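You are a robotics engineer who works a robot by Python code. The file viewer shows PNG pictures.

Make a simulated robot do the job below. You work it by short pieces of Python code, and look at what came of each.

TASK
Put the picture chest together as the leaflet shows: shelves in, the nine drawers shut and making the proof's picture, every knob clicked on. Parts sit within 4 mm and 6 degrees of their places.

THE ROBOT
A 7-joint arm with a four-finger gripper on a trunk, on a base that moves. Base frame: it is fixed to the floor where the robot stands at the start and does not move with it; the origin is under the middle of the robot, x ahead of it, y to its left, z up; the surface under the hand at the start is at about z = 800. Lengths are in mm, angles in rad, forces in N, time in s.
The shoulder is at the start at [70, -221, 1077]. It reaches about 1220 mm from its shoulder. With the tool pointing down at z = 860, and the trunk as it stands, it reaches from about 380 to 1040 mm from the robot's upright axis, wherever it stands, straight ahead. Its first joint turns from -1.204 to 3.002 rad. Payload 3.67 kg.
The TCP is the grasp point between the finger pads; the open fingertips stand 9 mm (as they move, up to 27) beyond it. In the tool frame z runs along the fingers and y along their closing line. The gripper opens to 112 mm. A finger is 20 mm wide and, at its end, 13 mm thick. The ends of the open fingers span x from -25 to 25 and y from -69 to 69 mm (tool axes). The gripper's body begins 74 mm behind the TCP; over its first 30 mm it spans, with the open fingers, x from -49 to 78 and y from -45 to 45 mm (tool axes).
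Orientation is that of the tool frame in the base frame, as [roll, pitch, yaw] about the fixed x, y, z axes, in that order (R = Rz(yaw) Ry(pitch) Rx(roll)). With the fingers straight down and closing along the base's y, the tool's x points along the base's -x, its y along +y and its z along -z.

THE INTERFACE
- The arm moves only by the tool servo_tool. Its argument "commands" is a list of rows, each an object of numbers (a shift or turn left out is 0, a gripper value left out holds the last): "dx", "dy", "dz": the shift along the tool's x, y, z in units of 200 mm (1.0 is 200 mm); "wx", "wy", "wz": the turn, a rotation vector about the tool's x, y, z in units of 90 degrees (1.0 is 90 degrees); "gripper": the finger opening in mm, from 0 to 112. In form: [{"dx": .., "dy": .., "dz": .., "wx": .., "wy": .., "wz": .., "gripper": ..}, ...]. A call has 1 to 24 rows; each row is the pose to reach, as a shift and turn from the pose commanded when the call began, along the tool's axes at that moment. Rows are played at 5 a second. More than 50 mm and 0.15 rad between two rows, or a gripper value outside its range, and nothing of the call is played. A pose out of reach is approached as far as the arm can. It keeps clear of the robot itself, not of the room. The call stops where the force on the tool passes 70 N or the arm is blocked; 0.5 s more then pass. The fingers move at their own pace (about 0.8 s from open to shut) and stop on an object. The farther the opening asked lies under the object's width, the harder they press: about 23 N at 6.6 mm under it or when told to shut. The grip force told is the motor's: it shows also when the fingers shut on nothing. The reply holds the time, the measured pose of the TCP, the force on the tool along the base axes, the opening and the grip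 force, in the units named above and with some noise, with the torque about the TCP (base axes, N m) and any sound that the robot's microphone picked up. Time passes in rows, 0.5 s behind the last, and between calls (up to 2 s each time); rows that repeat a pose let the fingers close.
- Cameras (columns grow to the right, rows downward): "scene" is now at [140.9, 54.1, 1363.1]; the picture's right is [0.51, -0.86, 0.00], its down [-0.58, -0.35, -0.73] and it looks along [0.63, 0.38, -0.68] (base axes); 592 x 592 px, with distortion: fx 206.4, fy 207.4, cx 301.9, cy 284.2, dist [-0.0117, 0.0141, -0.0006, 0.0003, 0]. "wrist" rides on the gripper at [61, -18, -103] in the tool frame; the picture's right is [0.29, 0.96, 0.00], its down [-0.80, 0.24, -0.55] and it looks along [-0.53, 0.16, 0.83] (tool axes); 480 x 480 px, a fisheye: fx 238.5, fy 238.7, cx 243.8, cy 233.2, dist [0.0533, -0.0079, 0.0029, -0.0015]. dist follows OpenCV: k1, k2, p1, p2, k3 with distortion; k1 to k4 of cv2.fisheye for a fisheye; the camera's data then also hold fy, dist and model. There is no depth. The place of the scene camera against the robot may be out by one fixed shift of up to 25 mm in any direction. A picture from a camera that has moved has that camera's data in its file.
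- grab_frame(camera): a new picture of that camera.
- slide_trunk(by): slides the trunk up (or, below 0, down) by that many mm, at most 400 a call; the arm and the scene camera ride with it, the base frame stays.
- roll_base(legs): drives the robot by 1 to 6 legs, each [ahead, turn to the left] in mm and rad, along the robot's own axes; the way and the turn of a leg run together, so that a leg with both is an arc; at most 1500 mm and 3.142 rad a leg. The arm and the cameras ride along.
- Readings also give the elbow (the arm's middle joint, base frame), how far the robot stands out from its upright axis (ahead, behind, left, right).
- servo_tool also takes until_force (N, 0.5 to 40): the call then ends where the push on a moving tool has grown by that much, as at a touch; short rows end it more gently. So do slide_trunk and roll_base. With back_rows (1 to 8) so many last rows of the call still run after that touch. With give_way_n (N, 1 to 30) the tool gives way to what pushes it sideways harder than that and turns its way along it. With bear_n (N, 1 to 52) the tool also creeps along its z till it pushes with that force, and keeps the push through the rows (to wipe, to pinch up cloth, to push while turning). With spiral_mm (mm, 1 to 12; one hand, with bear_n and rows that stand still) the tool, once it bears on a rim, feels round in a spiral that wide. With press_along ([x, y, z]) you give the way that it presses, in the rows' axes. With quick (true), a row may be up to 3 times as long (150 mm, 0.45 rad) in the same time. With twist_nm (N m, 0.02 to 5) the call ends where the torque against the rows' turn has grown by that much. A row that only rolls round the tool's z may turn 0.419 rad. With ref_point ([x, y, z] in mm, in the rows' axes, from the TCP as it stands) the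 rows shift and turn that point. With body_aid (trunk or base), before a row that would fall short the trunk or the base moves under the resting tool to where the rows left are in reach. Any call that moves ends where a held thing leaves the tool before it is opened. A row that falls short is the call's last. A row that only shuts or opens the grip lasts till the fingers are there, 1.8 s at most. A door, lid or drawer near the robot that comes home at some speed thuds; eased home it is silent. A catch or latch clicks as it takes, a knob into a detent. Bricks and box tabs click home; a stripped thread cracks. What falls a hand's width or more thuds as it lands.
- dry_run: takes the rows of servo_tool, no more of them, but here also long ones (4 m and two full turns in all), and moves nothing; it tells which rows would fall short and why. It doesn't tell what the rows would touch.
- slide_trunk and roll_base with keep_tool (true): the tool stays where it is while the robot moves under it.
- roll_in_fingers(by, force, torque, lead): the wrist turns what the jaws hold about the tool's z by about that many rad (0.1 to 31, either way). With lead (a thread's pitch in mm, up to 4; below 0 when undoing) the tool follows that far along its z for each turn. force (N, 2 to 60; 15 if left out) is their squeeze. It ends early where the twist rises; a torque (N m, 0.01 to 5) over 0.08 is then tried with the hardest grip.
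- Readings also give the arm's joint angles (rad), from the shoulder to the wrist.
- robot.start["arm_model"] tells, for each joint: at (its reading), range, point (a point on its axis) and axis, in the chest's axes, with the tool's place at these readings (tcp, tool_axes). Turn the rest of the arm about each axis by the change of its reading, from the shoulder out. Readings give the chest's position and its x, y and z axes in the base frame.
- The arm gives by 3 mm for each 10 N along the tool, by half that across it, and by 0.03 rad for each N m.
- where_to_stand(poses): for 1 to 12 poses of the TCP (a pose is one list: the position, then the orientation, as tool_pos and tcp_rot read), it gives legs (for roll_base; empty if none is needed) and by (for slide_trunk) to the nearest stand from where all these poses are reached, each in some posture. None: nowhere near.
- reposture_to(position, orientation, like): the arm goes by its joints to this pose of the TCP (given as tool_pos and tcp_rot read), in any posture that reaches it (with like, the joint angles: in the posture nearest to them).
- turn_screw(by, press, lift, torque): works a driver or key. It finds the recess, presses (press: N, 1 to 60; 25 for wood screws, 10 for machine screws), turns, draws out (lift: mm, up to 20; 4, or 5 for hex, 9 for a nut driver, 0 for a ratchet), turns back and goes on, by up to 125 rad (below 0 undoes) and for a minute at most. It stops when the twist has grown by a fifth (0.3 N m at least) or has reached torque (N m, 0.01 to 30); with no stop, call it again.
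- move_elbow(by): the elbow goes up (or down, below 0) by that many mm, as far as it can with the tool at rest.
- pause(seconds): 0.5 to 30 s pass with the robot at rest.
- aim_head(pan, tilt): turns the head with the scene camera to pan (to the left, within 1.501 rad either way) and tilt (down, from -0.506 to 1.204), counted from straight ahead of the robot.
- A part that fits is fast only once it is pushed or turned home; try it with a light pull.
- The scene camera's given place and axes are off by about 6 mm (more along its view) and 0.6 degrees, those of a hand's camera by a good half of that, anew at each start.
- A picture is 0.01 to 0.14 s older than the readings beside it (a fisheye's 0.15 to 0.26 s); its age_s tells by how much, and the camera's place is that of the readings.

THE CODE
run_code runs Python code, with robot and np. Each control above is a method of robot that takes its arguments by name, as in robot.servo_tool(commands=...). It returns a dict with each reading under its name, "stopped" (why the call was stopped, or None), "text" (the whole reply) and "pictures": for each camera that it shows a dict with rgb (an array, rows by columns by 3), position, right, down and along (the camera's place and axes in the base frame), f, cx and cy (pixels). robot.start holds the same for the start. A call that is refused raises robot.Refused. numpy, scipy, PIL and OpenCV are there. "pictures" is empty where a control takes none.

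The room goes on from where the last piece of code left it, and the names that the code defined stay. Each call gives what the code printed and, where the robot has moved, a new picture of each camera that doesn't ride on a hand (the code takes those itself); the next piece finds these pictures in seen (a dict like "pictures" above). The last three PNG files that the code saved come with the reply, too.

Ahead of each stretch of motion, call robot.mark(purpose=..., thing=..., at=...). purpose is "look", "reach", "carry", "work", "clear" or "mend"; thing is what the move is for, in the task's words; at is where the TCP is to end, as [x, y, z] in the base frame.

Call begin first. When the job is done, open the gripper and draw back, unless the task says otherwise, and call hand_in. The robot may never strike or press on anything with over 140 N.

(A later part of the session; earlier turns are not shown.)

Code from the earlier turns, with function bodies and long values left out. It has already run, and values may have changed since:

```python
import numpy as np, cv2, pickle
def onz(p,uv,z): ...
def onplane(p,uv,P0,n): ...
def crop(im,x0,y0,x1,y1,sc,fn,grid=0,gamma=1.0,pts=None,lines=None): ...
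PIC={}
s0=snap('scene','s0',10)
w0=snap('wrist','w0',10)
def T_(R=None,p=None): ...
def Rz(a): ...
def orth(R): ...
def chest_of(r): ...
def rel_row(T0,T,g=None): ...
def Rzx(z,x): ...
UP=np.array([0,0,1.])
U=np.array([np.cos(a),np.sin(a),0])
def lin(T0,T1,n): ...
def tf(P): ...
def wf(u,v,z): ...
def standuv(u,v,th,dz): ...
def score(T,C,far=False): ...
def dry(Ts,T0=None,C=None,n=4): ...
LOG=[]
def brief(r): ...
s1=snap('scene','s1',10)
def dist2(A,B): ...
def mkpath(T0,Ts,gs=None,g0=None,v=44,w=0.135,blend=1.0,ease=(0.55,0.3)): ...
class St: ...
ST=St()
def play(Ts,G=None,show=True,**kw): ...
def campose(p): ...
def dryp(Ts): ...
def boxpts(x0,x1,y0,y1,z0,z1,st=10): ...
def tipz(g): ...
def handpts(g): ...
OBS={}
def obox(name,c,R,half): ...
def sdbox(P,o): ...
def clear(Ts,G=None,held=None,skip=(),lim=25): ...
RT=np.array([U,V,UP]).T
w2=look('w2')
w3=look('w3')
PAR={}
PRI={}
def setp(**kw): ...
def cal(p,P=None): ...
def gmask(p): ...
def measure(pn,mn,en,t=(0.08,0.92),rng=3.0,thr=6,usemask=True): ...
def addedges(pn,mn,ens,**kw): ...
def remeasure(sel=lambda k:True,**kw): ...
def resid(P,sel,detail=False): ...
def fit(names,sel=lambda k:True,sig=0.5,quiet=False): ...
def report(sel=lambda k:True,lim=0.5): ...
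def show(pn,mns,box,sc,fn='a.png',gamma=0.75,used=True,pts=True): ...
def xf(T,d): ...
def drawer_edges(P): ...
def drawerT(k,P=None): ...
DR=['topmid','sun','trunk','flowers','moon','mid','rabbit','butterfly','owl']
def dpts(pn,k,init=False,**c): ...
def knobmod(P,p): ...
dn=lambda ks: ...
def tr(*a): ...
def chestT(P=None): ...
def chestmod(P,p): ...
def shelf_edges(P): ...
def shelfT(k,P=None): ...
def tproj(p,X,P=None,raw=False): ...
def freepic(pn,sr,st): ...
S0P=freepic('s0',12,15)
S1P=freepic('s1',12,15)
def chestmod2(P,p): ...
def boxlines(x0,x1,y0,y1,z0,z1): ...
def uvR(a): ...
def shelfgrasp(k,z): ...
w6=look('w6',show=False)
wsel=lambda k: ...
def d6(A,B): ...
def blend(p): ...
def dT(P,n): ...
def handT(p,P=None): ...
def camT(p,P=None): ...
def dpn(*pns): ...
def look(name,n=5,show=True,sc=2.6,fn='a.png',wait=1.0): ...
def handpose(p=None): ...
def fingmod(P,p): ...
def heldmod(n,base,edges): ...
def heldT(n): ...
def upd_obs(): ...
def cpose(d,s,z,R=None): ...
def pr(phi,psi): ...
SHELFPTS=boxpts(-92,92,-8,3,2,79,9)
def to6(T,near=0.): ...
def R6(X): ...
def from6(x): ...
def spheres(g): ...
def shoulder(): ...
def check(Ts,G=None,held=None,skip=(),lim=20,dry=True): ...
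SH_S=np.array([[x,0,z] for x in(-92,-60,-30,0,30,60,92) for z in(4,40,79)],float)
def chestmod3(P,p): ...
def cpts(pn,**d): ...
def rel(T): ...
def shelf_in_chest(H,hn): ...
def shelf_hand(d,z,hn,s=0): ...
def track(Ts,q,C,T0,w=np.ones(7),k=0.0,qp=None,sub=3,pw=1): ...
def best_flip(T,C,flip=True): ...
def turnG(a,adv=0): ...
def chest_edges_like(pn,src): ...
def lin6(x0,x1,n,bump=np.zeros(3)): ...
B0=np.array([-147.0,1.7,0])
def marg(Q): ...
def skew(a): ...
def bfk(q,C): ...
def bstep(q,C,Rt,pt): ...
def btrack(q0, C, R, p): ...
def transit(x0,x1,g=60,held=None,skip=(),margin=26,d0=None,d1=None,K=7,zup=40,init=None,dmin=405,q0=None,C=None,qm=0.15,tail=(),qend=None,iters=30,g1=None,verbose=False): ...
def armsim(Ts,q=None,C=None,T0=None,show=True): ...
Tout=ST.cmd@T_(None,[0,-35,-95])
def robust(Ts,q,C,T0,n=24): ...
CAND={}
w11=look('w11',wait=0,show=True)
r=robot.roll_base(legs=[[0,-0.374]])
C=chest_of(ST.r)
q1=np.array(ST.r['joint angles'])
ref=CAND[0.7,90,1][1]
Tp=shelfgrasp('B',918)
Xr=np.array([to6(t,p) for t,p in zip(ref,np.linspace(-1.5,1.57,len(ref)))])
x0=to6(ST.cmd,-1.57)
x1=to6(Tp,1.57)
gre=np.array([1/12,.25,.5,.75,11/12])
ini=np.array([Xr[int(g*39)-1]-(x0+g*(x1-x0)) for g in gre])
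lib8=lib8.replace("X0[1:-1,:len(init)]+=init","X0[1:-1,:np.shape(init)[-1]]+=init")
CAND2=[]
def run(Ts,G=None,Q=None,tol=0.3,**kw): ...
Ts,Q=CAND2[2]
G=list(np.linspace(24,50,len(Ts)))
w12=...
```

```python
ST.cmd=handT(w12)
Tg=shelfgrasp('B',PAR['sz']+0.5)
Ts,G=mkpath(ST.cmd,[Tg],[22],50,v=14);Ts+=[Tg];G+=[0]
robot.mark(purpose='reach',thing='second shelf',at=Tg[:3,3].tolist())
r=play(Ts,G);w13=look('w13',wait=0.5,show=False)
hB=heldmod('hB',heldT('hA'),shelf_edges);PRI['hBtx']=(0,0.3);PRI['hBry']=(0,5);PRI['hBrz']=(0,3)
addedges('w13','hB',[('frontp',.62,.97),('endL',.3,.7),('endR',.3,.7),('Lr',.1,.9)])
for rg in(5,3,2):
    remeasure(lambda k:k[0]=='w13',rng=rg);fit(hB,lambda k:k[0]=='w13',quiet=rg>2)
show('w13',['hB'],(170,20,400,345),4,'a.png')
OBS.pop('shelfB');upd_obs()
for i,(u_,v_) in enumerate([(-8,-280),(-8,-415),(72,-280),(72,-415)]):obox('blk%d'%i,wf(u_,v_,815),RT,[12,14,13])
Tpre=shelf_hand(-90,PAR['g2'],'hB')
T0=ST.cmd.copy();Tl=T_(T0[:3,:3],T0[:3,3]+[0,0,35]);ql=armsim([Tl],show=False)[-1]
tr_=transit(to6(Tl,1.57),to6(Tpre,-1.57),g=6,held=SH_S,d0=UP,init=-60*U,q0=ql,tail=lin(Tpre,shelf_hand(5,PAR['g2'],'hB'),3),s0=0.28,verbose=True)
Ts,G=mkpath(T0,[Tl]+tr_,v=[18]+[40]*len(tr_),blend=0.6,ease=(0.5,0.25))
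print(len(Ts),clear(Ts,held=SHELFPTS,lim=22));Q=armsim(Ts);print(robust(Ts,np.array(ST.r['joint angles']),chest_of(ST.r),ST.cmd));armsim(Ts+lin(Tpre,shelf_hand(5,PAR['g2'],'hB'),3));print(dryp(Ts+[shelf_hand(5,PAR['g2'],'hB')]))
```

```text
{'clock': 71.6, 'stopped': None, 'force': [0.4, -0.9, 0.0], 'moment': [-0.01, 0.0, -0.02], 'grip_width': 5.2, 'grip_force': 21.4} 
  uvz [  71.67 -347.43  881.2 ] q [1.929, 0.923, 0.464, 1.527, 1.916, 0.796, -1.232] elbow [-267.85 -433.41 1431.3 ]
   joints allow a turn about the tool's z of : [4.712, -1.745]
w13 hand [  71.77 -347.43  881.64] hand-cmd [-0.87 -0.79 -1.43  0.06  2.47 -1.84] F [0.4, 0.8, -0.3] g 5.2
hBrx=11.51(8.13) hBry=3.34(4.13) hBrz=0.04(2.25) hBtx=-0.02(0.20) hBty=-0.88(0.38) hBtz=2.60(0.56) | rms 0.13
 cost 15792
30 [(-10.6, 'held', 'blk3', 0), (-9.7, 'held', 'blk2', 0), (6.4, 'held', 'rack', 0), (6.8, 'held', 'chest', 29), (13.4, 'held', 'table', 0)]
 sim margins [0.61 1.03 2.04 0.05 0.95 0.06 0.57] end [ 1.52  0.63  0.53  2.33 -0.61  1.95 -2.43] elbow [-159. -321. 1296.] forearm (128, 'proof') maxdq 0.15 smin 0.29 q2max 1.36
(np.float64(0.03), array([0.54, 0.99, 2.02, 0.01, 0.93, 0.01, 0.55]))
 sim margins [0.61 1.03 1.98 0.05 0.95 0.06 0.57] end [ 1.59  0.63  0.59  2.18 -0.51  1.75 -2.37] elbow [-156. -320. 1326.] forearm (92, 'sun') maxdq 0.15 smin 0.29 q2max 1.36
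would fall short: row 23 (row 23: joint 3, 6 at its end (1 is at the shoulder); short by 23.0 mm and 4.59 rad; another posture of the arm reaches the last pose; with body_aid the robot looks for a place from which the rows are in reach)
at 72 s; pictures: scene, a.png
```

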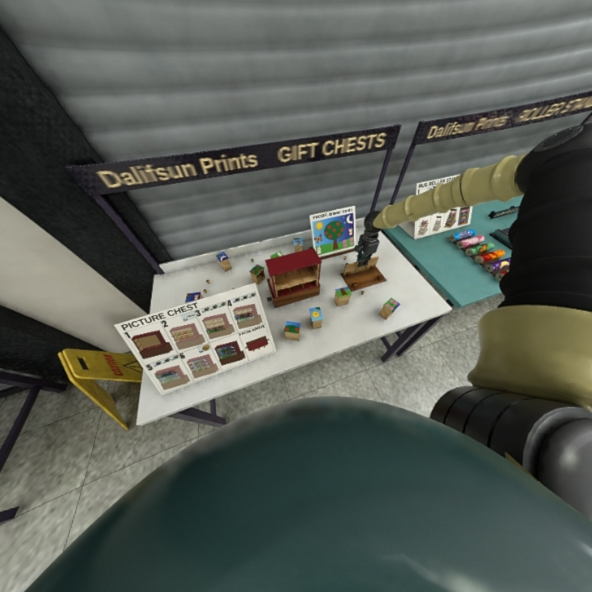

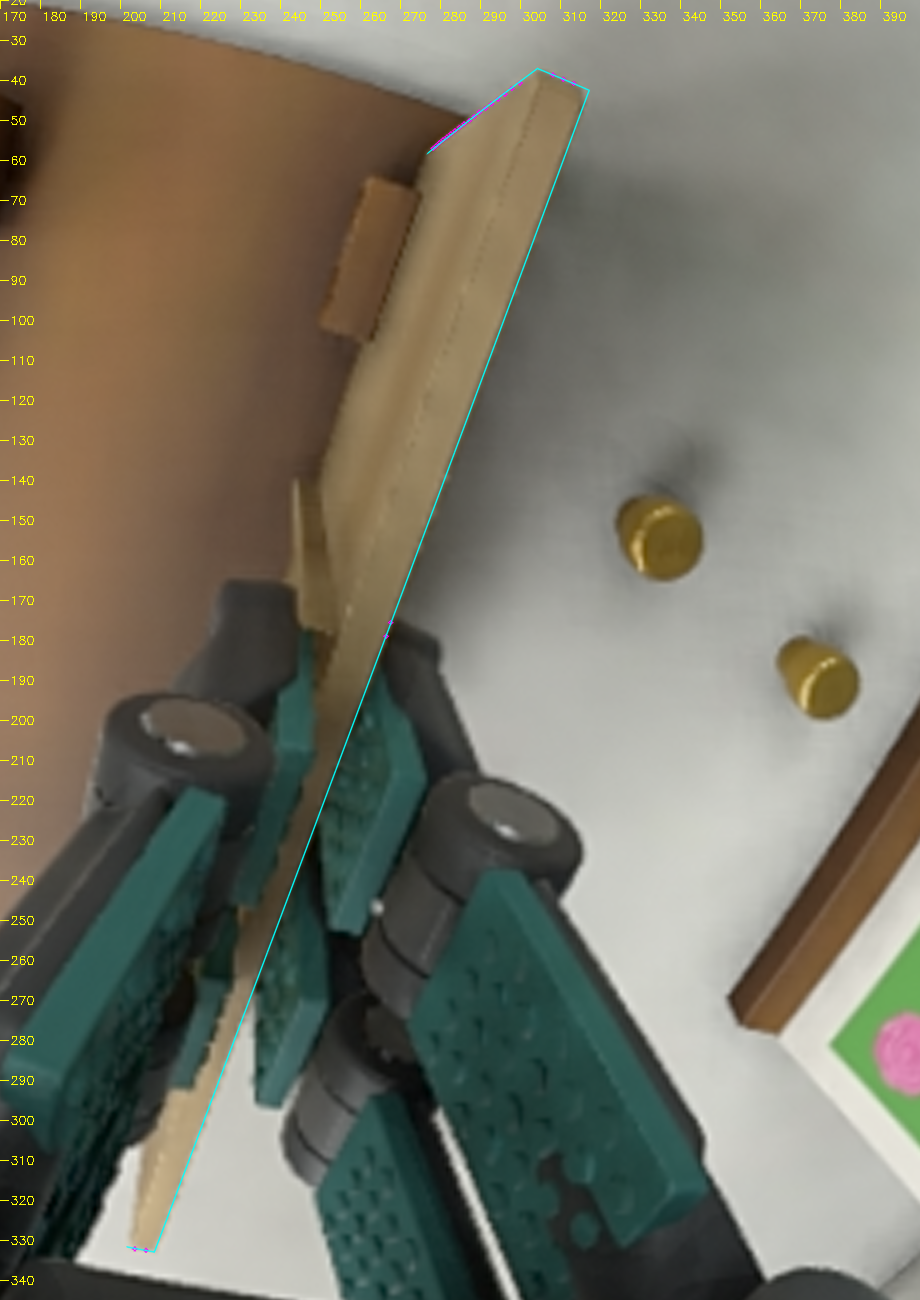

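```python
lib9=r'''
def rel_rows(T0,Ts,G=None):
    rows=[];pw=np.zeros(3)
    for i,T in enumerate(Ts):
        r=rel_row(T0,T,None if G is None else G[i]);w=np.array([r['wx'],r['wy'],r['wz']]);n=np.linalg.norm(w)
        if n>1e-6:w=min([w*(1+4*k/n) for k in(0,-1,1)],key=lambda x:np.linalg.norm(x-pw))
        pw=w;r['wx'],r['wy'],r['wz']=map(float,w);rows.append(r)
    return rows
def dryp(Ts):
    rows=rel_rows(ST.cmd,Ts);idx=np.unique(np.round(np.linspace(0,len(Ts)-1,min(24,len(Ts)))).astype(int))
    try:return robot.dry_run(commands=[rows[i] for i in idx])['text']
    except robot.Refused as e:return 'REF '+str(e)
def play(Ts,G=None,show=True,**kw):
    G=[None]*len(Ts) if G is None else G
    assert len(Ts)<=24
    r=robot.servo_tool(commands=rel_rows(ST.cmd,Ts,G),**kw);LOG.append(r);ST.r=r
    gg=[g for g in G if g is not None]
    if gg:ST.g=gg[-1]
    ST.cmd=Ts[-1].copy()
    if r['stopped'] or any(x in kw for x in('give_way_n','bear_n')) or 'short' in r['text']:ST.cmd=handpose()
    if show:brief(r)
    return r
def brief(r):
    print('t',r['clock'],'uvz',tf(r['tool_pos']),'F',RT.T@np.array(r.get('mean force',r['force'])),'M',RT.T@np.array(r['moment']),'g',r['grip_width'],r['grip_force'],'q',r['joint angles'])
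    for k in set(r)-set(robot.start)-{'mean force',"joints allow a turn about the tool's z of"}: print('   ',k,':',r[k])
'''
open('lib9.py','w').write(lib9);exec(lib9)
d=dryp(Ts+[shelf_hand(5,PAR['g2'],'hB')]);print(d)
if d.startswith('every'):
    robot.mark(purpose='carry',thing='second shelf',at=Tpre[:3,3].tolist())
    if run(Ts,G,Q):
        w14=look('w14',wait=2,show=False)
        addedges('w14','chest',['plR',('floor',.05,.5),('outR',.03,.45),('inR',.03,.45),('outL',.03,.3),('inL',.03,.3),('topF',.05,.6),('ceil',.05,.6),('linR',.03,.45),('pl_bot',.02,.4)])
        addedges('w14','hB',[('frontp',.62,.97),('endL',.3,.7),('endR',.3,.7),('Lr',.1,.9)])
        for rg in(5,3,2):
            remeasure(lambda k:k[0]=='w14',rng=rg);fit(dpn('w14')+hB,lambda k:k[0] in('w13','w14'),quiet=rg>2)
        report(lambda k:k[0]=='w14');print(np.array(shelf_in_chest(handT(w14),'hB')),PAR['g2'])
        show('w14',['chest','hB'],(140,0,480,340),4,'a.png',pts=False)
```

```text
every row is in reach
t 79.0 uvz [-89.07   7.98 978.  ] F [ 0.46 -0.38 -0.6 ] M [-0.03  0.05  0.  ] g 5.2 21.9 q [1.491, 0.686, 0.576, 2.332, -0.644, 1.908, -2.473]
w14 hand [-89.52   8.18 978.4 ] hand-cmd [-1.11 -2.72 -1.03  1.96  5.24 -1.96] F [-0.1, -0.1, -0.2] g 5.2
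w14rx=0.10(1.11) w14ry=-0.14(1.17) w14rz=0.50(1.02) w14tx=-0.71(0.16) w14ty=-0.00(0.18) w14tz=-0.81(0.27) hBrx=12.65(6.39) hBry=3.52(4.01) hBrz=-0.71(2.01) hBtx=-0.07(0.18) hBty=-0.87(0.30) hBtz=2.68(0.43) | rms 0.09
    ('w14', 'chest', 'ceil') 40 mean -0.02 sd 0.61
    ('w14', 'hB', 'frontp') 32 mean 0.02 sd 0.58
[[-92.3  -93.38 978.24]
 [-91.75  89.35 978.83]
 [-16.3  -93.61 977.86]
 [-15.75  89.13 978.45]] 979.4949940194256
at 81 s; pictures: scene, a.png
```

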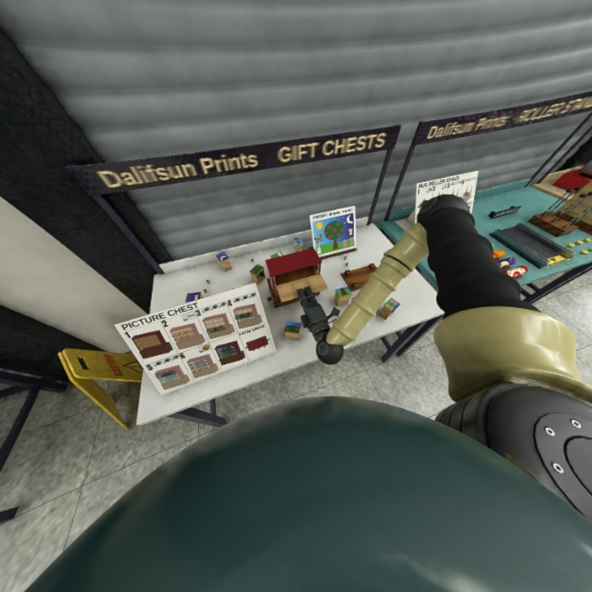

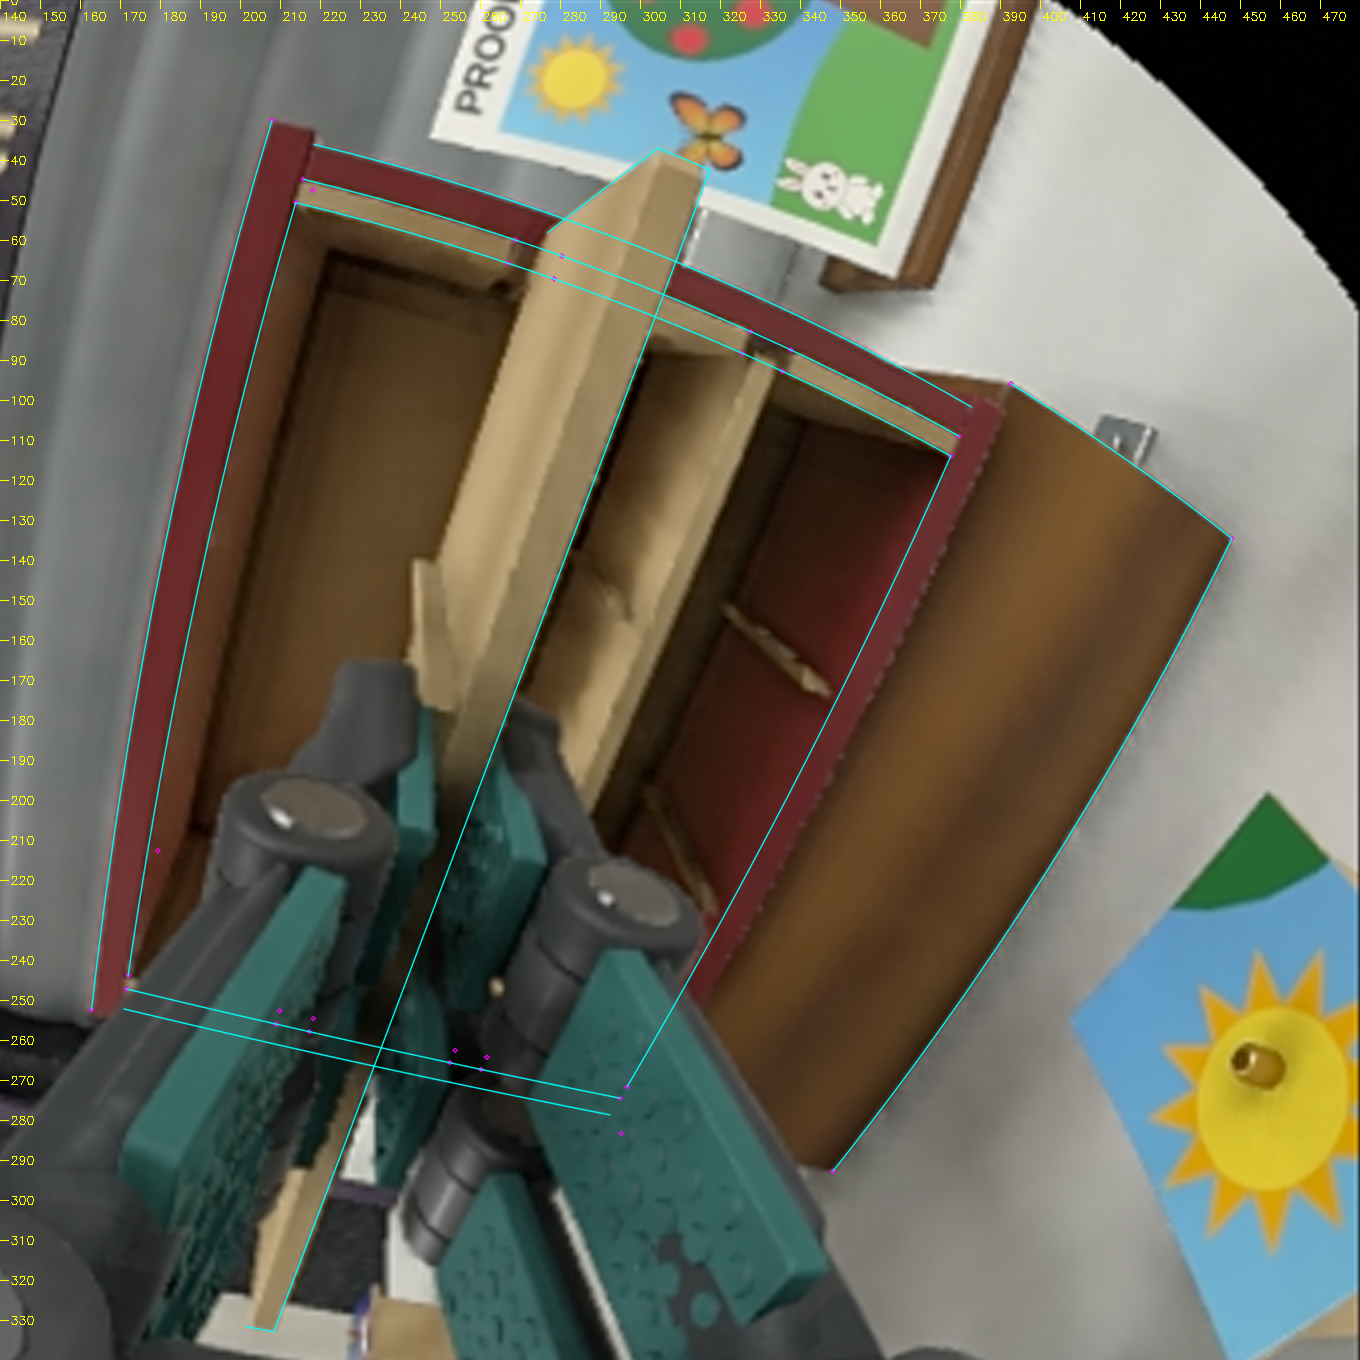

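```python
ST.cmd=handT(w14)
zz=PAR['g2']-0.3
Ta=shelf_hand(-82,zz,'hB');Tb=shelf_hand(8,zz,'hB')
robot.mark(purpose='work',thing='second shelf',at=shelf_hand(3,zz,'hB')[:3,3].tolist())
r=play(lin(ST.cmd,Ta,2)+lin(Ta,Tb,17),until_force=10)
print(np.array(shelf_in_chest(ST.cmd,'hB')))
w15=look('w15',wait=0)
```

```text
t 85.7 uvz [  4.47  13.29 980.  ] F [-2.16 -2.62 -0.8 ] M [ 0.02  0.01 -0.09] g 5.2 21.2 q [1.557, 0.675, 0.632, 2.192, -0.546, 1.731, -2.419]
    stopped in row 19 : the force on the tool changed by as much as was asked; the commanded pose now lies on the row's line, as far along as the tool got
[[  1.86 -90.19 979.78]
 [  1.75  92.55 979.78]
 [ 77.86 -90.14 979.94]
 [ 77.75  92.59 979.94]]
w15 hand [  3.46  12.78 979.67] hand-cmd [ 0.  0.  0. -0. -0. -0.] F [0.0, -3.4, -0.8] g 5.2
at 86 s; pictures: scene, a.png
```

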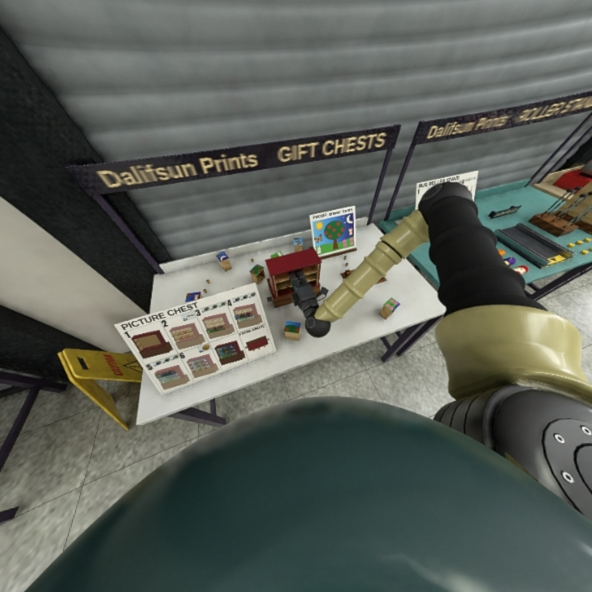

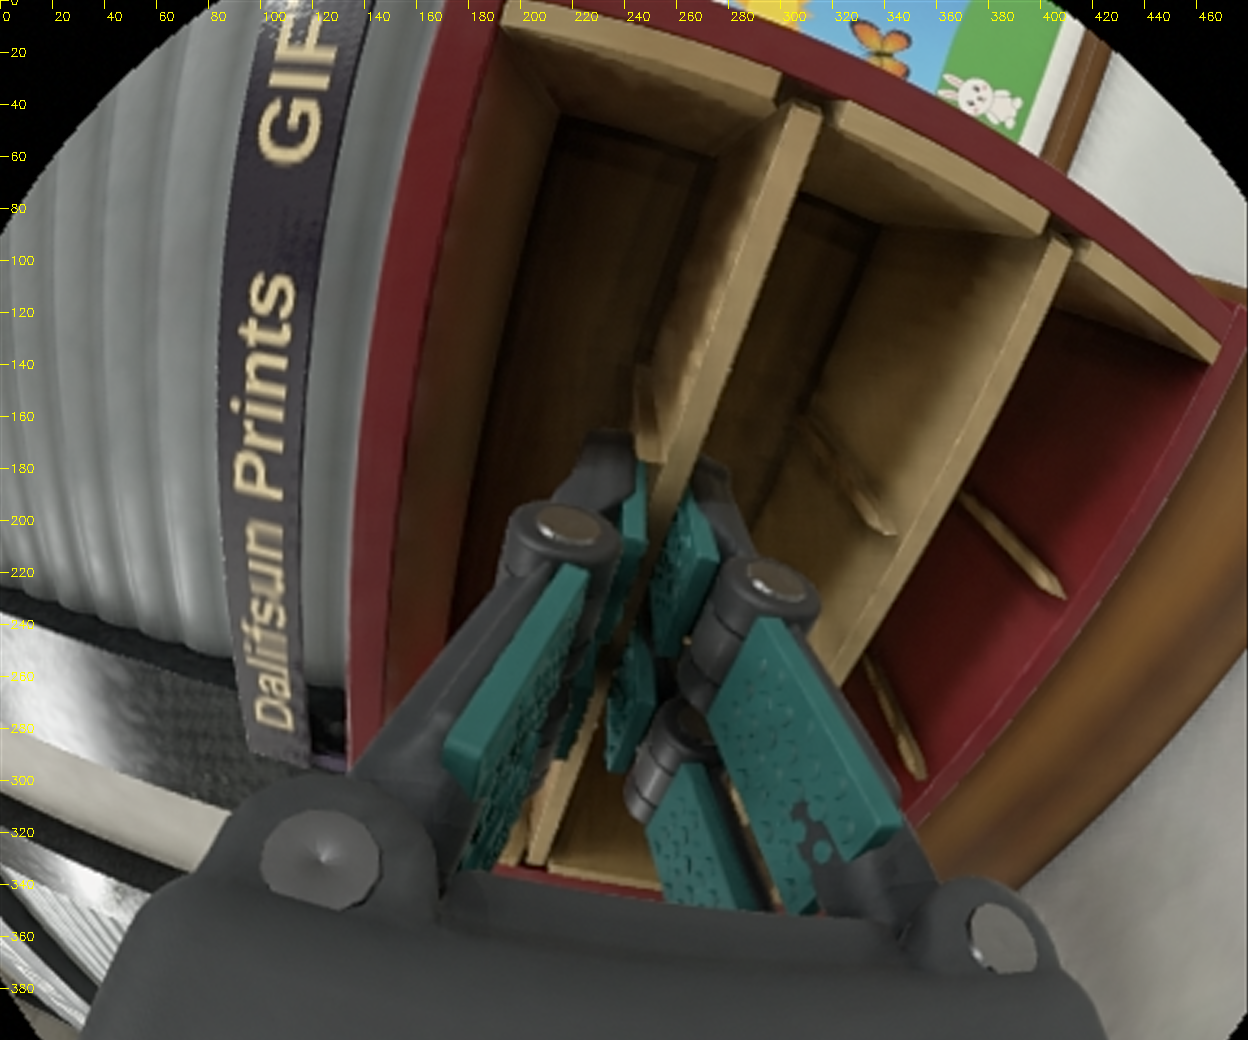

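```python
dpts('w0','mid',True,TR=(250.5,252.3),TL=(241,267),BR=(265.7,257.7),BL=(254,273))
dpts('w0','rabbit',True,TR=(225.5,279),TL=(209.7,287),BR=(235.5,287),BL=(219.5,295.7))
dpts('w0','butterfly',True,TR=(202.7,316.3),BR=(190,317),TL=(200,305),BL=(186.3,305.3))
dpts('w0','owl',True,BL=(369,195),TL=(368,212),TR=(346,215.3),BR=(346,198.5))
fit(S0P,lambda k:k[0]=='s0',quiet=True);fit(S1P,lambda k:k[0]=='s1',quiet=True)
dpts('s0','moon',True,BL=(207.7,252),BR=(209.7,260),TL=(219.3,249.7),TR=(222,257.5))
for k in DR:print(k,[round(PAR[k+s],1) for s in('_u','_v','_a')],'psi',round((90-PAR[k+'_a'])%360))
# ribs
for pn,z,uvs in[('w15',PAR['zf'],[(409.5,230.5),(356,300)]),('w15',PAR['g1']+2.1,[(345,205.5)]),('w10',PAR['zf'],[(345,204.5)])]:
    for uv in uvs:print(pn,(np.linalg.inv(chestT())@np.r_[onz(cal(PIC[pn]),uv,z),1])[:3])
crop(w15['rgb'],300,140,440,320,7,'a.png',10,0.6)
crop(w2['rgb'],255,305,300,355,14,'b.png',10,0.8)
crop(w11['rgb'],420,235,480,280,16,'c.png',10,0.8)
```

```text
topmid [-149.7, 82.0, -118.3] psi 208
sun [-124.8, -25.3, -8.0] psi 98
trunk [-63.3, -176.4, -93.8] psi 184
flowers [-188.0, -339.8, 111.6] psi 338
moon [332.5, 303.8, -164.2] psi 254
mid [189.8, 154.0, 129.9] psi 320
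rabbit [244.4, 39.8, 104.4] psi 346
butterfly [314.0, -94.3, -19.2] psi 109
owl [124.9, 446.0, -101.1] psi 191
w15 [  3.56 -29.18 886.59]
w15 [  3.77  31.67 886.59]
w15 [  4.67 -29.24 934.51]
w10 [  1.39 -29.5  886.59]
at 86 s; pictures: a.png, b.png, c.png
```

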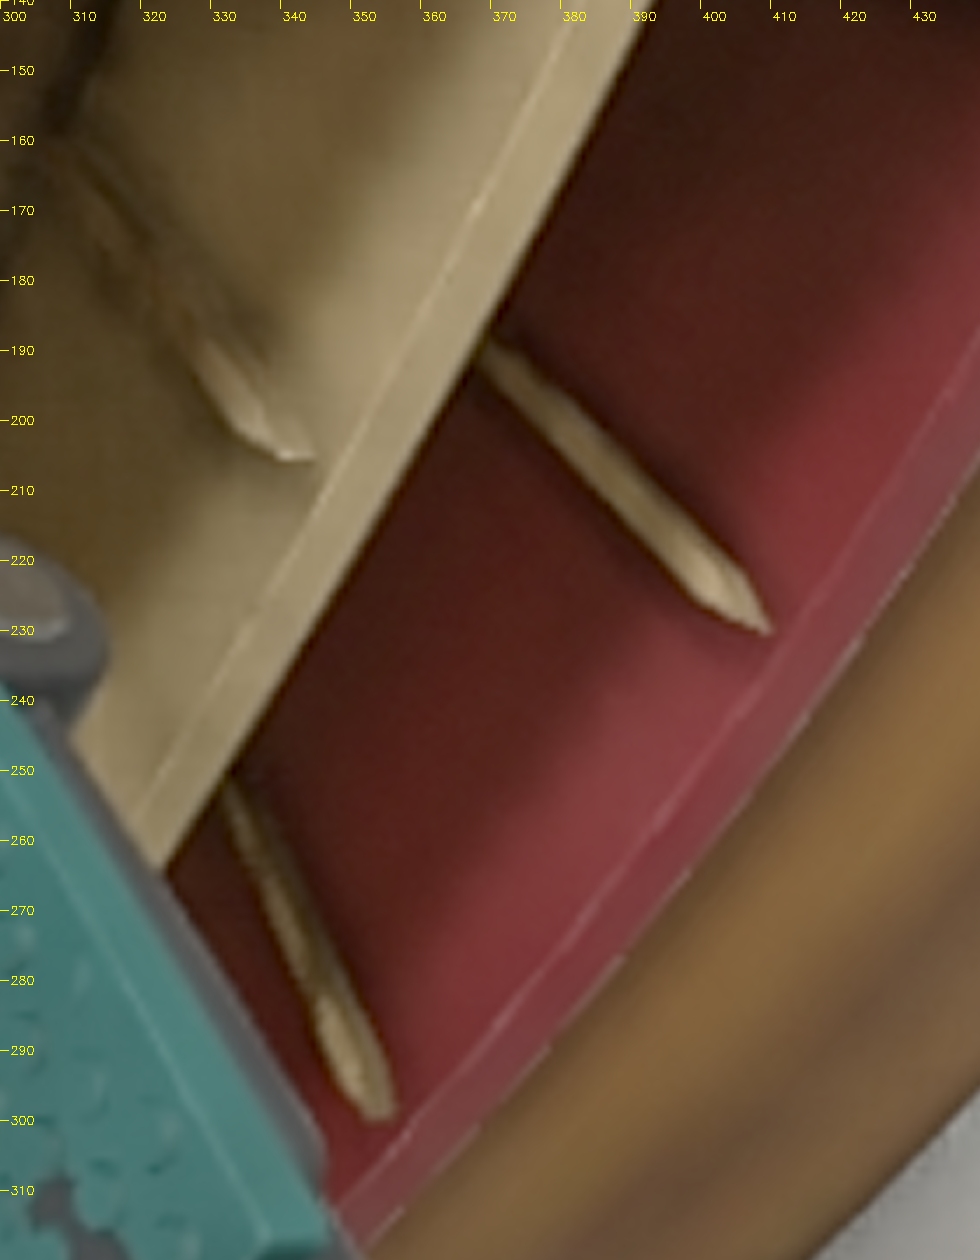

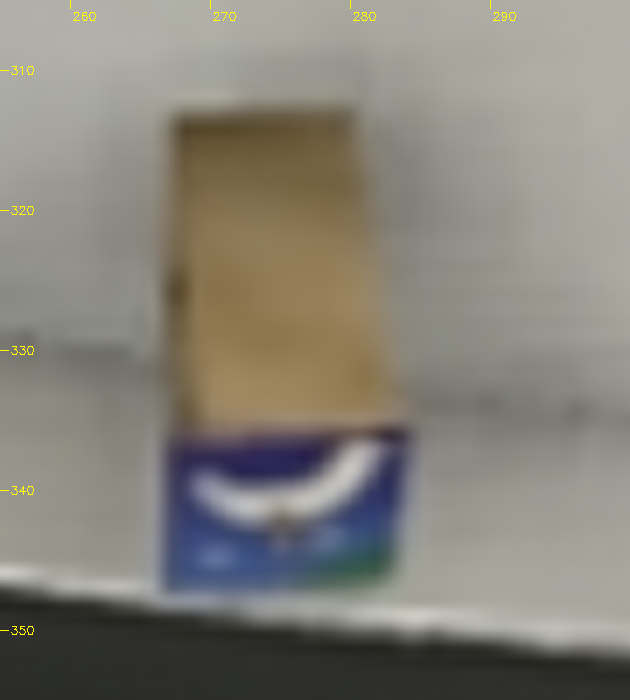

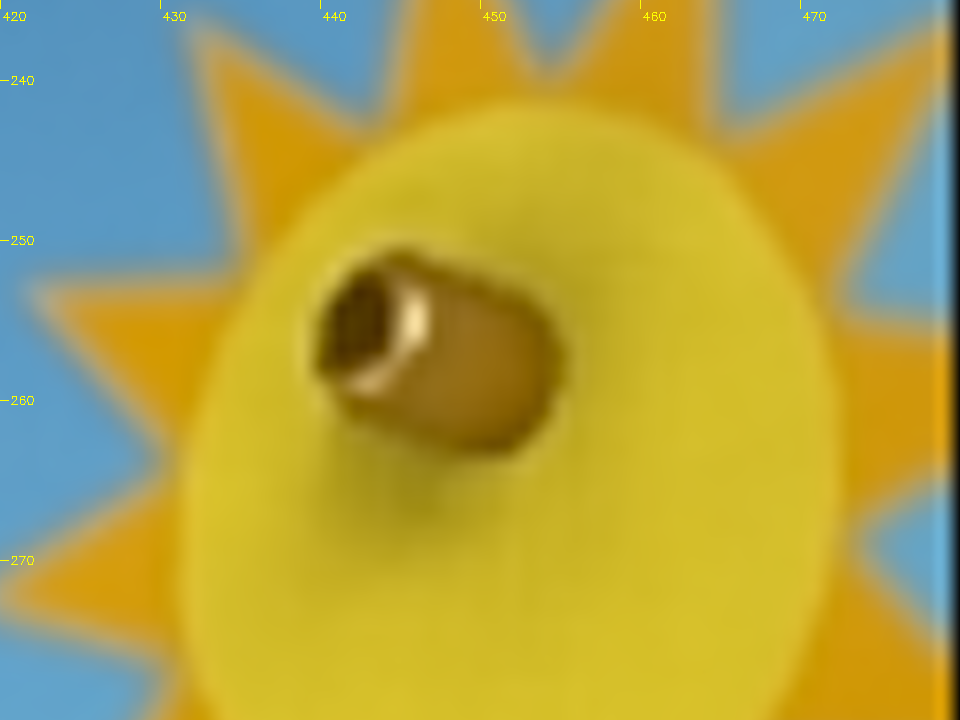

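```python
dpts('w2','moon',TR=(267,336),BR=(284.3,335.5),BL=(283.3,346.3),TL=(266.5,347.3),bBR=(280.5,312.5),bTR=(267,313))
fit(dn(['moon']),lambda k:k[1]=='moon' and k[0]=='w2')
crop(s0['rgb'],330,80,500,300,5.5,'a.png',10,0.7);crop(s1['rgb'],330,110,470,280,7,'b.png',10,0.7)
print('leaflet TR',tr('s0',(223,279.7),'w0',(209.5,232.7),'s1',(284,276.5)),'BR',tr('s0',(246,399),'w0',(192,114),'w2',(309.5,110),'w3',(416,84.5)),'BL',tr('s0',(41,444.5),'w0',(367.5,44)))
print('stand back',tf(onz(cal(w2),(276,207.5),800)),tf(onz(cal(w3),(374,201.5),800)),tf(onz(cal(w3),(415,201.5),800)))
print('proof TL',tr('w8',(223,28.7),'s0',(331.5,214),'s1',(343.7,215.7)),'TR',tr('s0',(395,209.5),'s1',(392.3,210.5)),'base',[tf(onz(cal(w12),uv,810)) for uv in[(438,48)]],tf(onz(cal(w6),(388,266),810)))
print('rail foot',[tf(onz(cal(s0),uv,800)) for uv in[(195,263),(240,259),(405,243.5)]],[tf(onz(cal(w0),uv,800)) for uv in[(205,309.5),(300,282.5)]])
for uv in[(195,250.5),(300,241.5)]:print('rail top',tf(onplane(cal(s0),uv,wf(385,0,0),U)))
```

```text
moon_u=333.41(0.72) moon_v=301.13(0.52) moon_a=-160.12(0.82) | rms 0.27
leaflet TR (array([ -43.96,  171.56, 1065.42]), np.float64(0.5)) BR (array([-193.77,  166.1 ,  803.12]), np.float64(0.8)) BL (array([-213.83,  588.89,  800.34]), np.float64(1.1))
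stand back [ -1.74 177.42 800.  ] [ -2.85 175.68 800.  ] [-15.43 260.08 800.  ]
proof TL (array([ 329.14, -160.02, 1014.84]), np.float64(0.7)) TR (array([ 324.94, -406.78, 1017.41]), np.float64(0.1)) base [array([ 209.42, -166.04,  810.  ])] [ 209.56 -406.14  810.  ]
rail foot [array([396.67, 420.97, 800.  ]), array([397.3 , 225.51, 800.  ]), array([ 407.33, -569.78,  800.  ])] [array([ 403.56, -115.32,  800.  ]), array([399.45, 245.16, 800.  ])]
rail top [385.   393.64 870.77]
rail top [385.   -46.67 872.93]
at 86 s; pictures: a.png, b.png
```

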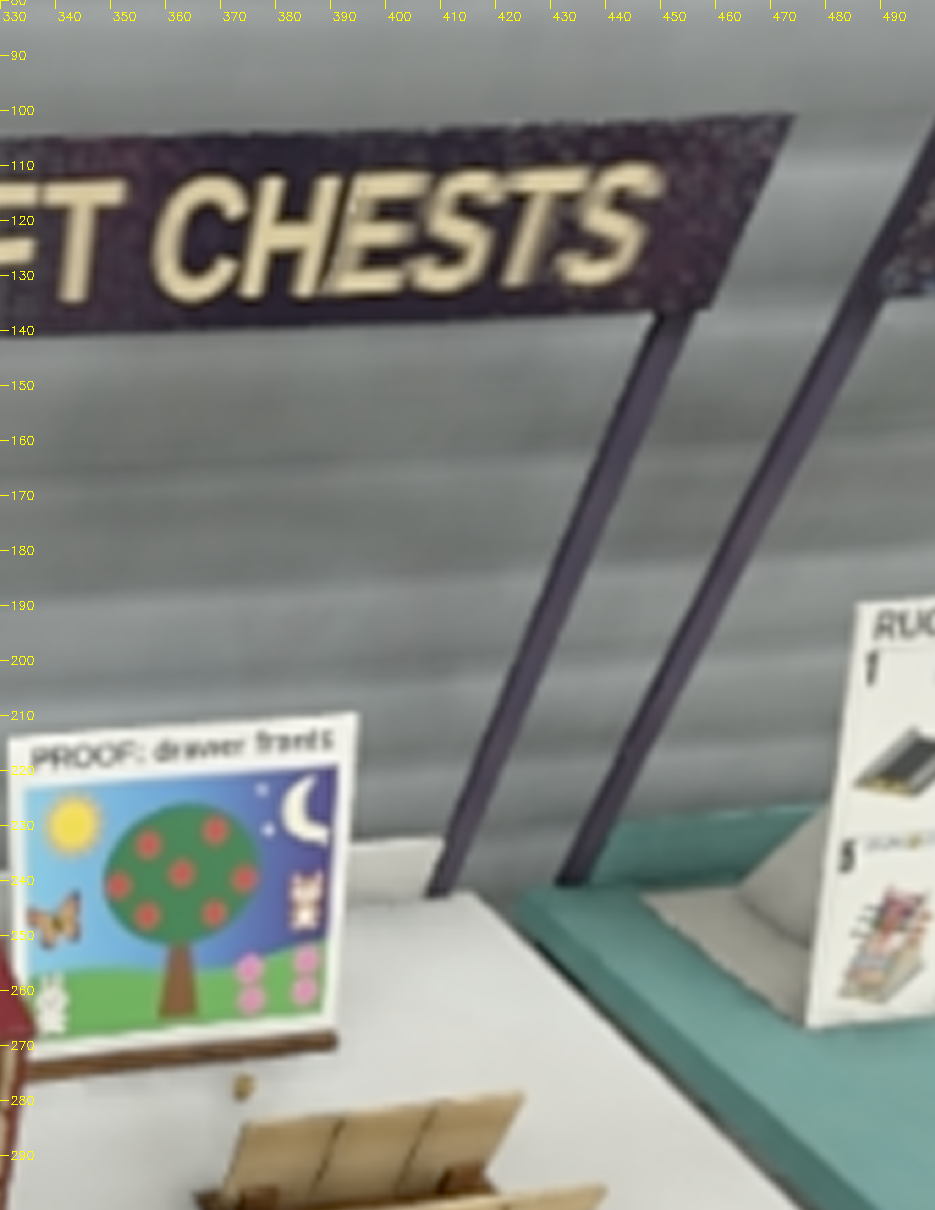

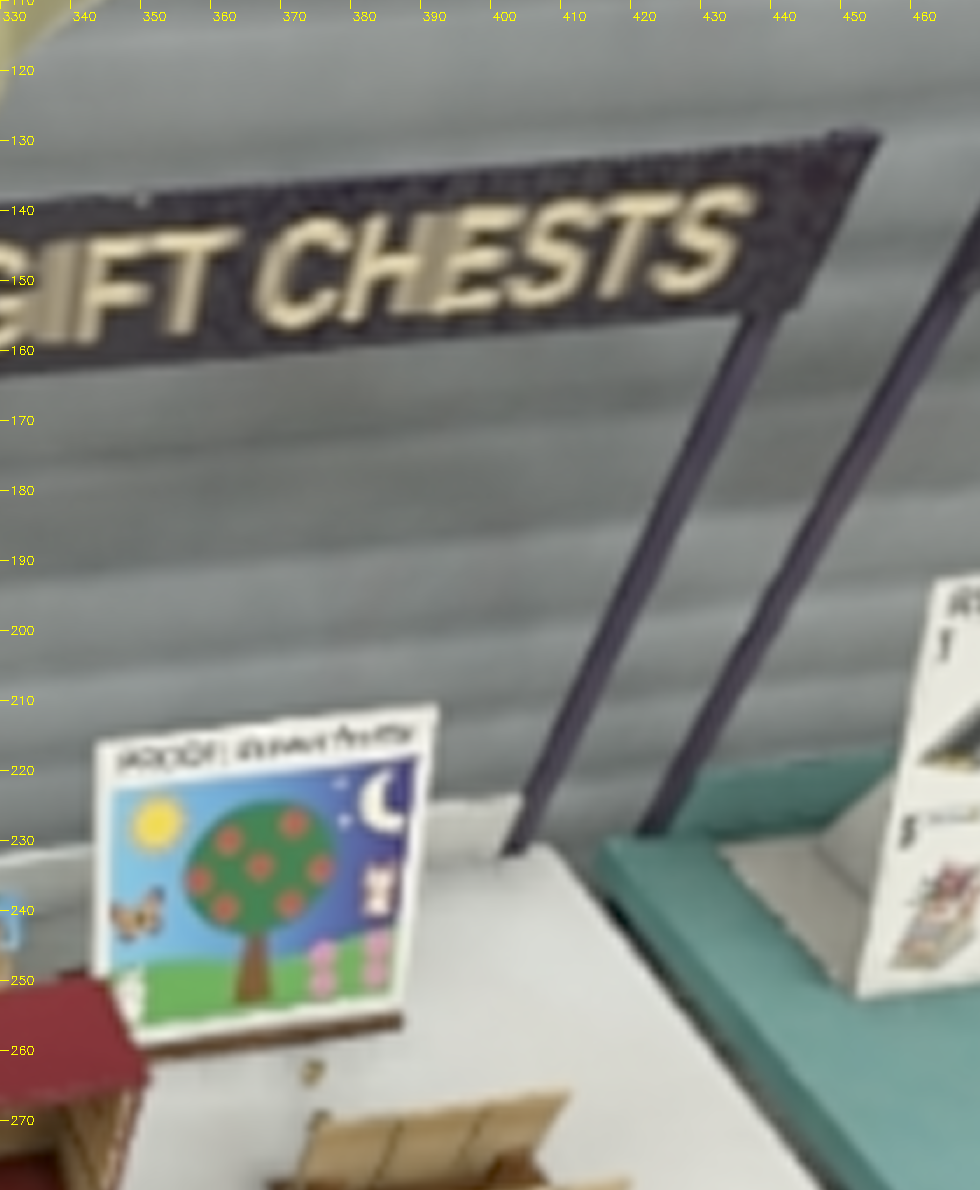

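```python
print('banner',tr('s0',(459,136),'s1',(444,154)),tr('s0',(474.5,100.7),'s1',(456,129.3)))
def slab(name,A,B,C_,t):
    A,B,C_=[wf(*p) for p in(A,B,C_)];ex=B-A;ey=C_-B;n=np.cross(ex,ey)
    obox(name,(A+C_)/2,orth(np.array([ex/np.linalg.norm(ex),ey/np.linalg.norm(ey),n/np.linalg.norm(n)]).T),[np.linalg.norm(ex)/2+3,np.linalg.norm(ey)/2+3,t])
slab('leaflet',(-213.8,589,800),(-194,166,801),(-44,171.5,1066),4)
slab('leafprop',(-25,594,1066),(-44,171.5,1066),(-2,176,800),4);OBS.pop('leafback')
slab('proof',(213,-407,808),(213,-160,808),(329,-160,1016),6);obox('prooffoot',wf(275,-283,808),RT,[72,126,10]);slab('proofprop',(327,-407,1016),(329,-160,1016),(345,-160,800),4)
obox('rail',wf(410,0,835),RT,[15,660,38]);obox('banner',wf(400,0,1330),RT,[25,660,80]);obox('wall',wf(560,0,1000),RT,[90,900,1000])
upd_obs()
lib10=r'''
COL={'L':60.,'M':0.,'R':-60.}
SLOT=dict(rabbit=(0,'L'),trunk=(0,'M'),flowers=(0,'R'),butterfly=(1,'L'),mid=(1,'M'),owl=(1,'R'),sun=(2,'L'),topmid=(2,'M'),moon=(2,'R'))
def floorz(row): return [PAR['zf'],PAR['g1']+PAR['fo'],PAR['g2']+PAR['fo']][row]
Rdc=np.array([[0,-1,0],[0,0,1],[-1,0,0.]]).T
def slotT(k,d,dz=0.,ds=0.):
    row,c=SLOT[k];return cpose(d,COL[c]+ds,floorz(row)-PAR['bb']+PAR['dh']/2+dz,Rdc)
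def graspD(th,e=12.):
    # hand pose in the drawer's frame
    t=np.radians(th);z=-np.array([0,np.sin(t),np.cos(t)]);x=np.array([0,np.cos(t),-np.sin(t)])
    return T_(Rzx(z,x),-z*(23.3-e/np.cos(t)))
def drawerpts(Hd,st=None):
    P=boxpts(-29.5,29.5,-23,23,-78,0,8) if st is None else np.array([[x,y,z] for x in(-28,0,28) for y in(-21,21) for z in(0,-39,-77)],float)
    return P@Hd[:3,:3].T+Hd[:3,3]
def up(T,z,v=UP): return T_(T[:3,:3],T[:3,3]+z*np.asarray(v))
def fwd(T,z): return T@T_(None,[0,0,z])
def grips(n,g0,g1,a=0.0,b=1.0): return [float(x) for x in np.interp(np.arange(1,n+1)/n,[a,b],[g0,g1])]
def curpsi(): return ST.psi
def best_transit(x0,x1,inits,**kw):
    best=None
    for ini in inits:
        tr_=transit(x0,x1,init=np.array(ini,float),**kw)
        if best is None or ST.cost<best[0]:best=(ST.cost,tr_)
    print(' cost',round(best[0]));return best[1]
'''
open('lib10.py','w').write(lib10);exec(lib10);setp(fo=2.1)
k='rabbit';TH=dict(rabbit=24,trunk=24,flowers=24)
Tg=drawerT(k)@graspD(24,13);Tp=fwd(Tg,-55)
print(clear([Tg,Tp],[84,84],lim=40,skip=(k,k+'_peg')))
for kk in['rabbit','trunk','flowers']:
    Hd=np.linalg.inv(graspD(24,13));L=[slotT(kk,d,1.3)@graspD(24,13) for d in(-90,-70,-50,-28)]
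    print(kk,clear(L,[58]*4,drawerpts(Hd),skip=('chest','plinth'),lim=25))
To=fwd(ST.cmd,-60);qo=armsim(lin(ST.cmd,To,2))[-1]
tr_=best_transit(to6(To,-1.57),to6(Tp,0),[[-30,0,120],[0,0,150,0,0,0.3]],g=24,g1=84,q0=qo,d0=-U*.7+UP*.7,d1=Tp[:3,2],tail=[fwd(Tp,25),Tg],s0=0.28,skip=(k,k+'_peg'))
Ts,G=mkpath(ST.cmd,[To]+tr_,v=[25]+[42]*len(tr_),blend=0.6);G=grips(len(Ts),24,84,0.3,0.9)
print(len(Ts),clear(Ts[3:],G[3:],lim=25));Q=armsim(Ts);print(robust(Ts,np.array(ST.r['joint angles']),chest_of(ST.r),ST.cmd),dryp(Ts+[Tg]))
for t in Ts[::2]:x=to6(t);print(tf(x[:3]).round(),np.degrees(x[3:]).round())
```

```text
banner (array([ 387.09, -596.01, 1231.16]), np.float64(0.1)) (array([ 393.75, -600.69, 1316.68]), np.float64(0.1))
[(8.7, 'cam', 'chest', 1), (29.0, 'links', 'mid', 0), (32.6, 'tips', 'mid', 0), (32.8, 'body', 'chest', 1), (35.0, 'wrist', 'chest', 0)]
rabbit [(11.4, 'body', 'topmid_peg', 2), (13.8, 'tips', 'topmid', 0), (20.2, 'body', 'topmid', 3), (22.8, 'links', 'topmid', 0)]
trunk [(5.1, 'tips', 'sun', 0), (8.4, 'tips', 'sun_peg', 0), (8.7, 'held', 'sun', 0), (11.2, 'body', 'sun_peg', 3), (11.4, 'links', 'sun_peg', 0), (15.3, 'links', 'sun', 0), (20.0, 'links', 'topmid', 0), (20.2, 'body', 'sun', 3), (20.2, 'body', 'topmid', 2), (24.1, 'tips', 'topmid', 0), (24.9, 'body', 'topmid_peg', 2)]
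flowers [(5.0, 'tips', 'sun', 0), (8.9, 'tips', 'sun_peg', 0), (9.2, 'held', 'sun', 0), (11.2, 'body', 'sun_peg', 3), (15.6, 'links', 'sun', 0), (20.2, 'body', 'sun', 3), (23.6, 'links', 'sun_peg', 0)]
 sim margins [1.41 1.08 1.93 0.23 2.25 0.16 0.55] end [ 1.52  0.68  0.6   2.28 -0.61  1.85 -2.45] elbow [-173. -338. 1295.] forearm (92, 'sun') maxdq 0.06 smin 0.75 q2max 0.68
 cost 4752
19 [(8.7, 'cam', 'chest', 15), (24.4, 'tips', 'chest', 2)]
 sim margins [1.19 1.08 1.36 0.05 1.67 0.17 0.55] end [ 1.54  0.67  1.2   1.59  1.2   0.88 -2.28] elbow [-161. -324. 1321.] forearm (71, 'chest') maxdq 0.17 smin 0.51 q2max 0.84
(np.float64(0.03), array([1.14, 1.04, 1.3 , 0.02, 1.6 , 0.15, 0.53])) every row is in reach
[-10.  13. 980.] [ 58. -69. -91.]
[-54.  13. 986.] [ 57. -69. -90.]
[ -55.   28. 1055.] [ 52. -64. -82.]
[ -17.   40. 1103.] [ 45. -57. -70.]
[  38.   43. 1116.] [ 39. -49. -60.]
[  97.   43. 1107.] [ 34. -41. -50.]
[ 153.   41. 1083.] [ 28. -32. -39.]
[ 197.   37. 1041.] [ 24. -24. -29.]
[220.  34. 975.] [ 20. -16. -18.]
[219.  33. 936.] [ 19. -14. -14.]
at 86 s; pictures: scene
```

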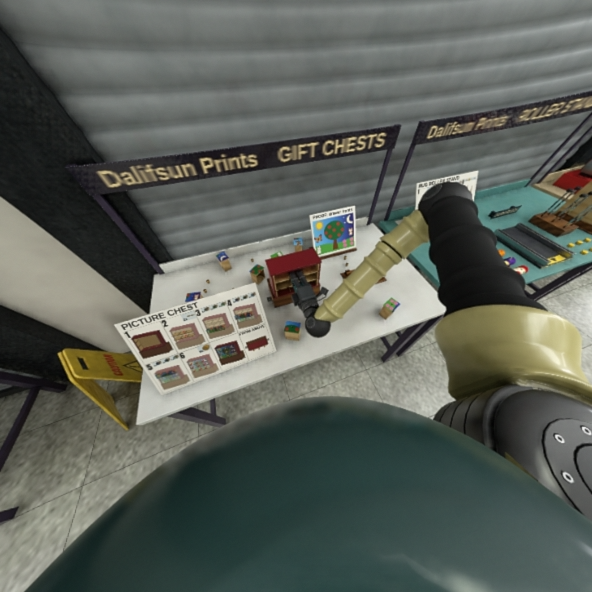

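```python
obox('banner',wf(400,0,1275),RT,[18,660,48])
TH['rabbit']=23
Tg=drawerT(k)@graspD(TH[k],13);Tp=up(Tg,52)
To=fwd(ST.cmd,-62);qo=armsim(lin(ST.cmd,To,2),show=False)[-1]
tr_=best_transit(to6(To,-1.57),to6(Tp,0),[[-30,0,120]],g=24,g1=84,q0=qo,d0=-U*.7+UP*.7,d1=-UP,tail=[up(Tg,25),Tg],s0=0.28,skip=(k,k+'_peg'),margin=32)
Ts,G=mkpath(ST.cmd,[To]+tr_,v=[25]+[42]*len(tr_),blend=0.6);G=grips(len(Ts),24,84,0.3,0.9)
Ts=[ST.cmd.copy()]+Ts;G=[24]+G
cl=clear(Ts[4:],G[4:],lim=28);print(len(Ts),cl);Q=armsim(Ts);d=dryp(Ts+[Tg]);print(d)
if d.startswith('every') and (not cl or cl[0][0]>18):
    robot.mark(purpose='clear',thing='second shelf',at=To[:3,3].tolist())
    robot.mark(purpose='reach',thing='rabbit drawer (bottom left)',at=Tg[:3,3].tolist())
    if run(Ts,G,Q): p=look('r1',wait=1.5)
```

```text
cost 4588
20 [(27.8, 'cam', 'chest', 12)]
 sim margins [1.24 1.05 1.3  0.05 1.63 0.16 0.54] end [ 1.5   0.65  1.27  1.52  1.23  0.92 -2.35] elbow [-154. -311. 1306.] forearm (78, 'chest') maxdq 0.17 smin 0.53 q2max 0.82
every row is in reach
t 91.2 uvz [240.25  38.34 939.  ] F [ 0.61  0.27 -0.1 ] M [0.02 0.04 0.05] g 83.6 0.1 q [1.506, 0.648, 1.267, 1.522, 1.23, 0.925, -2.351]
r1 hand [240.09  38.37 939.35] hand-cmd [-0.8  -0.56  1.73 -4.14 -1.99  4.03] F [-0.4, -0.5, 0.1] g 83.6
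at 93 s; pictures: scene, a.png
```

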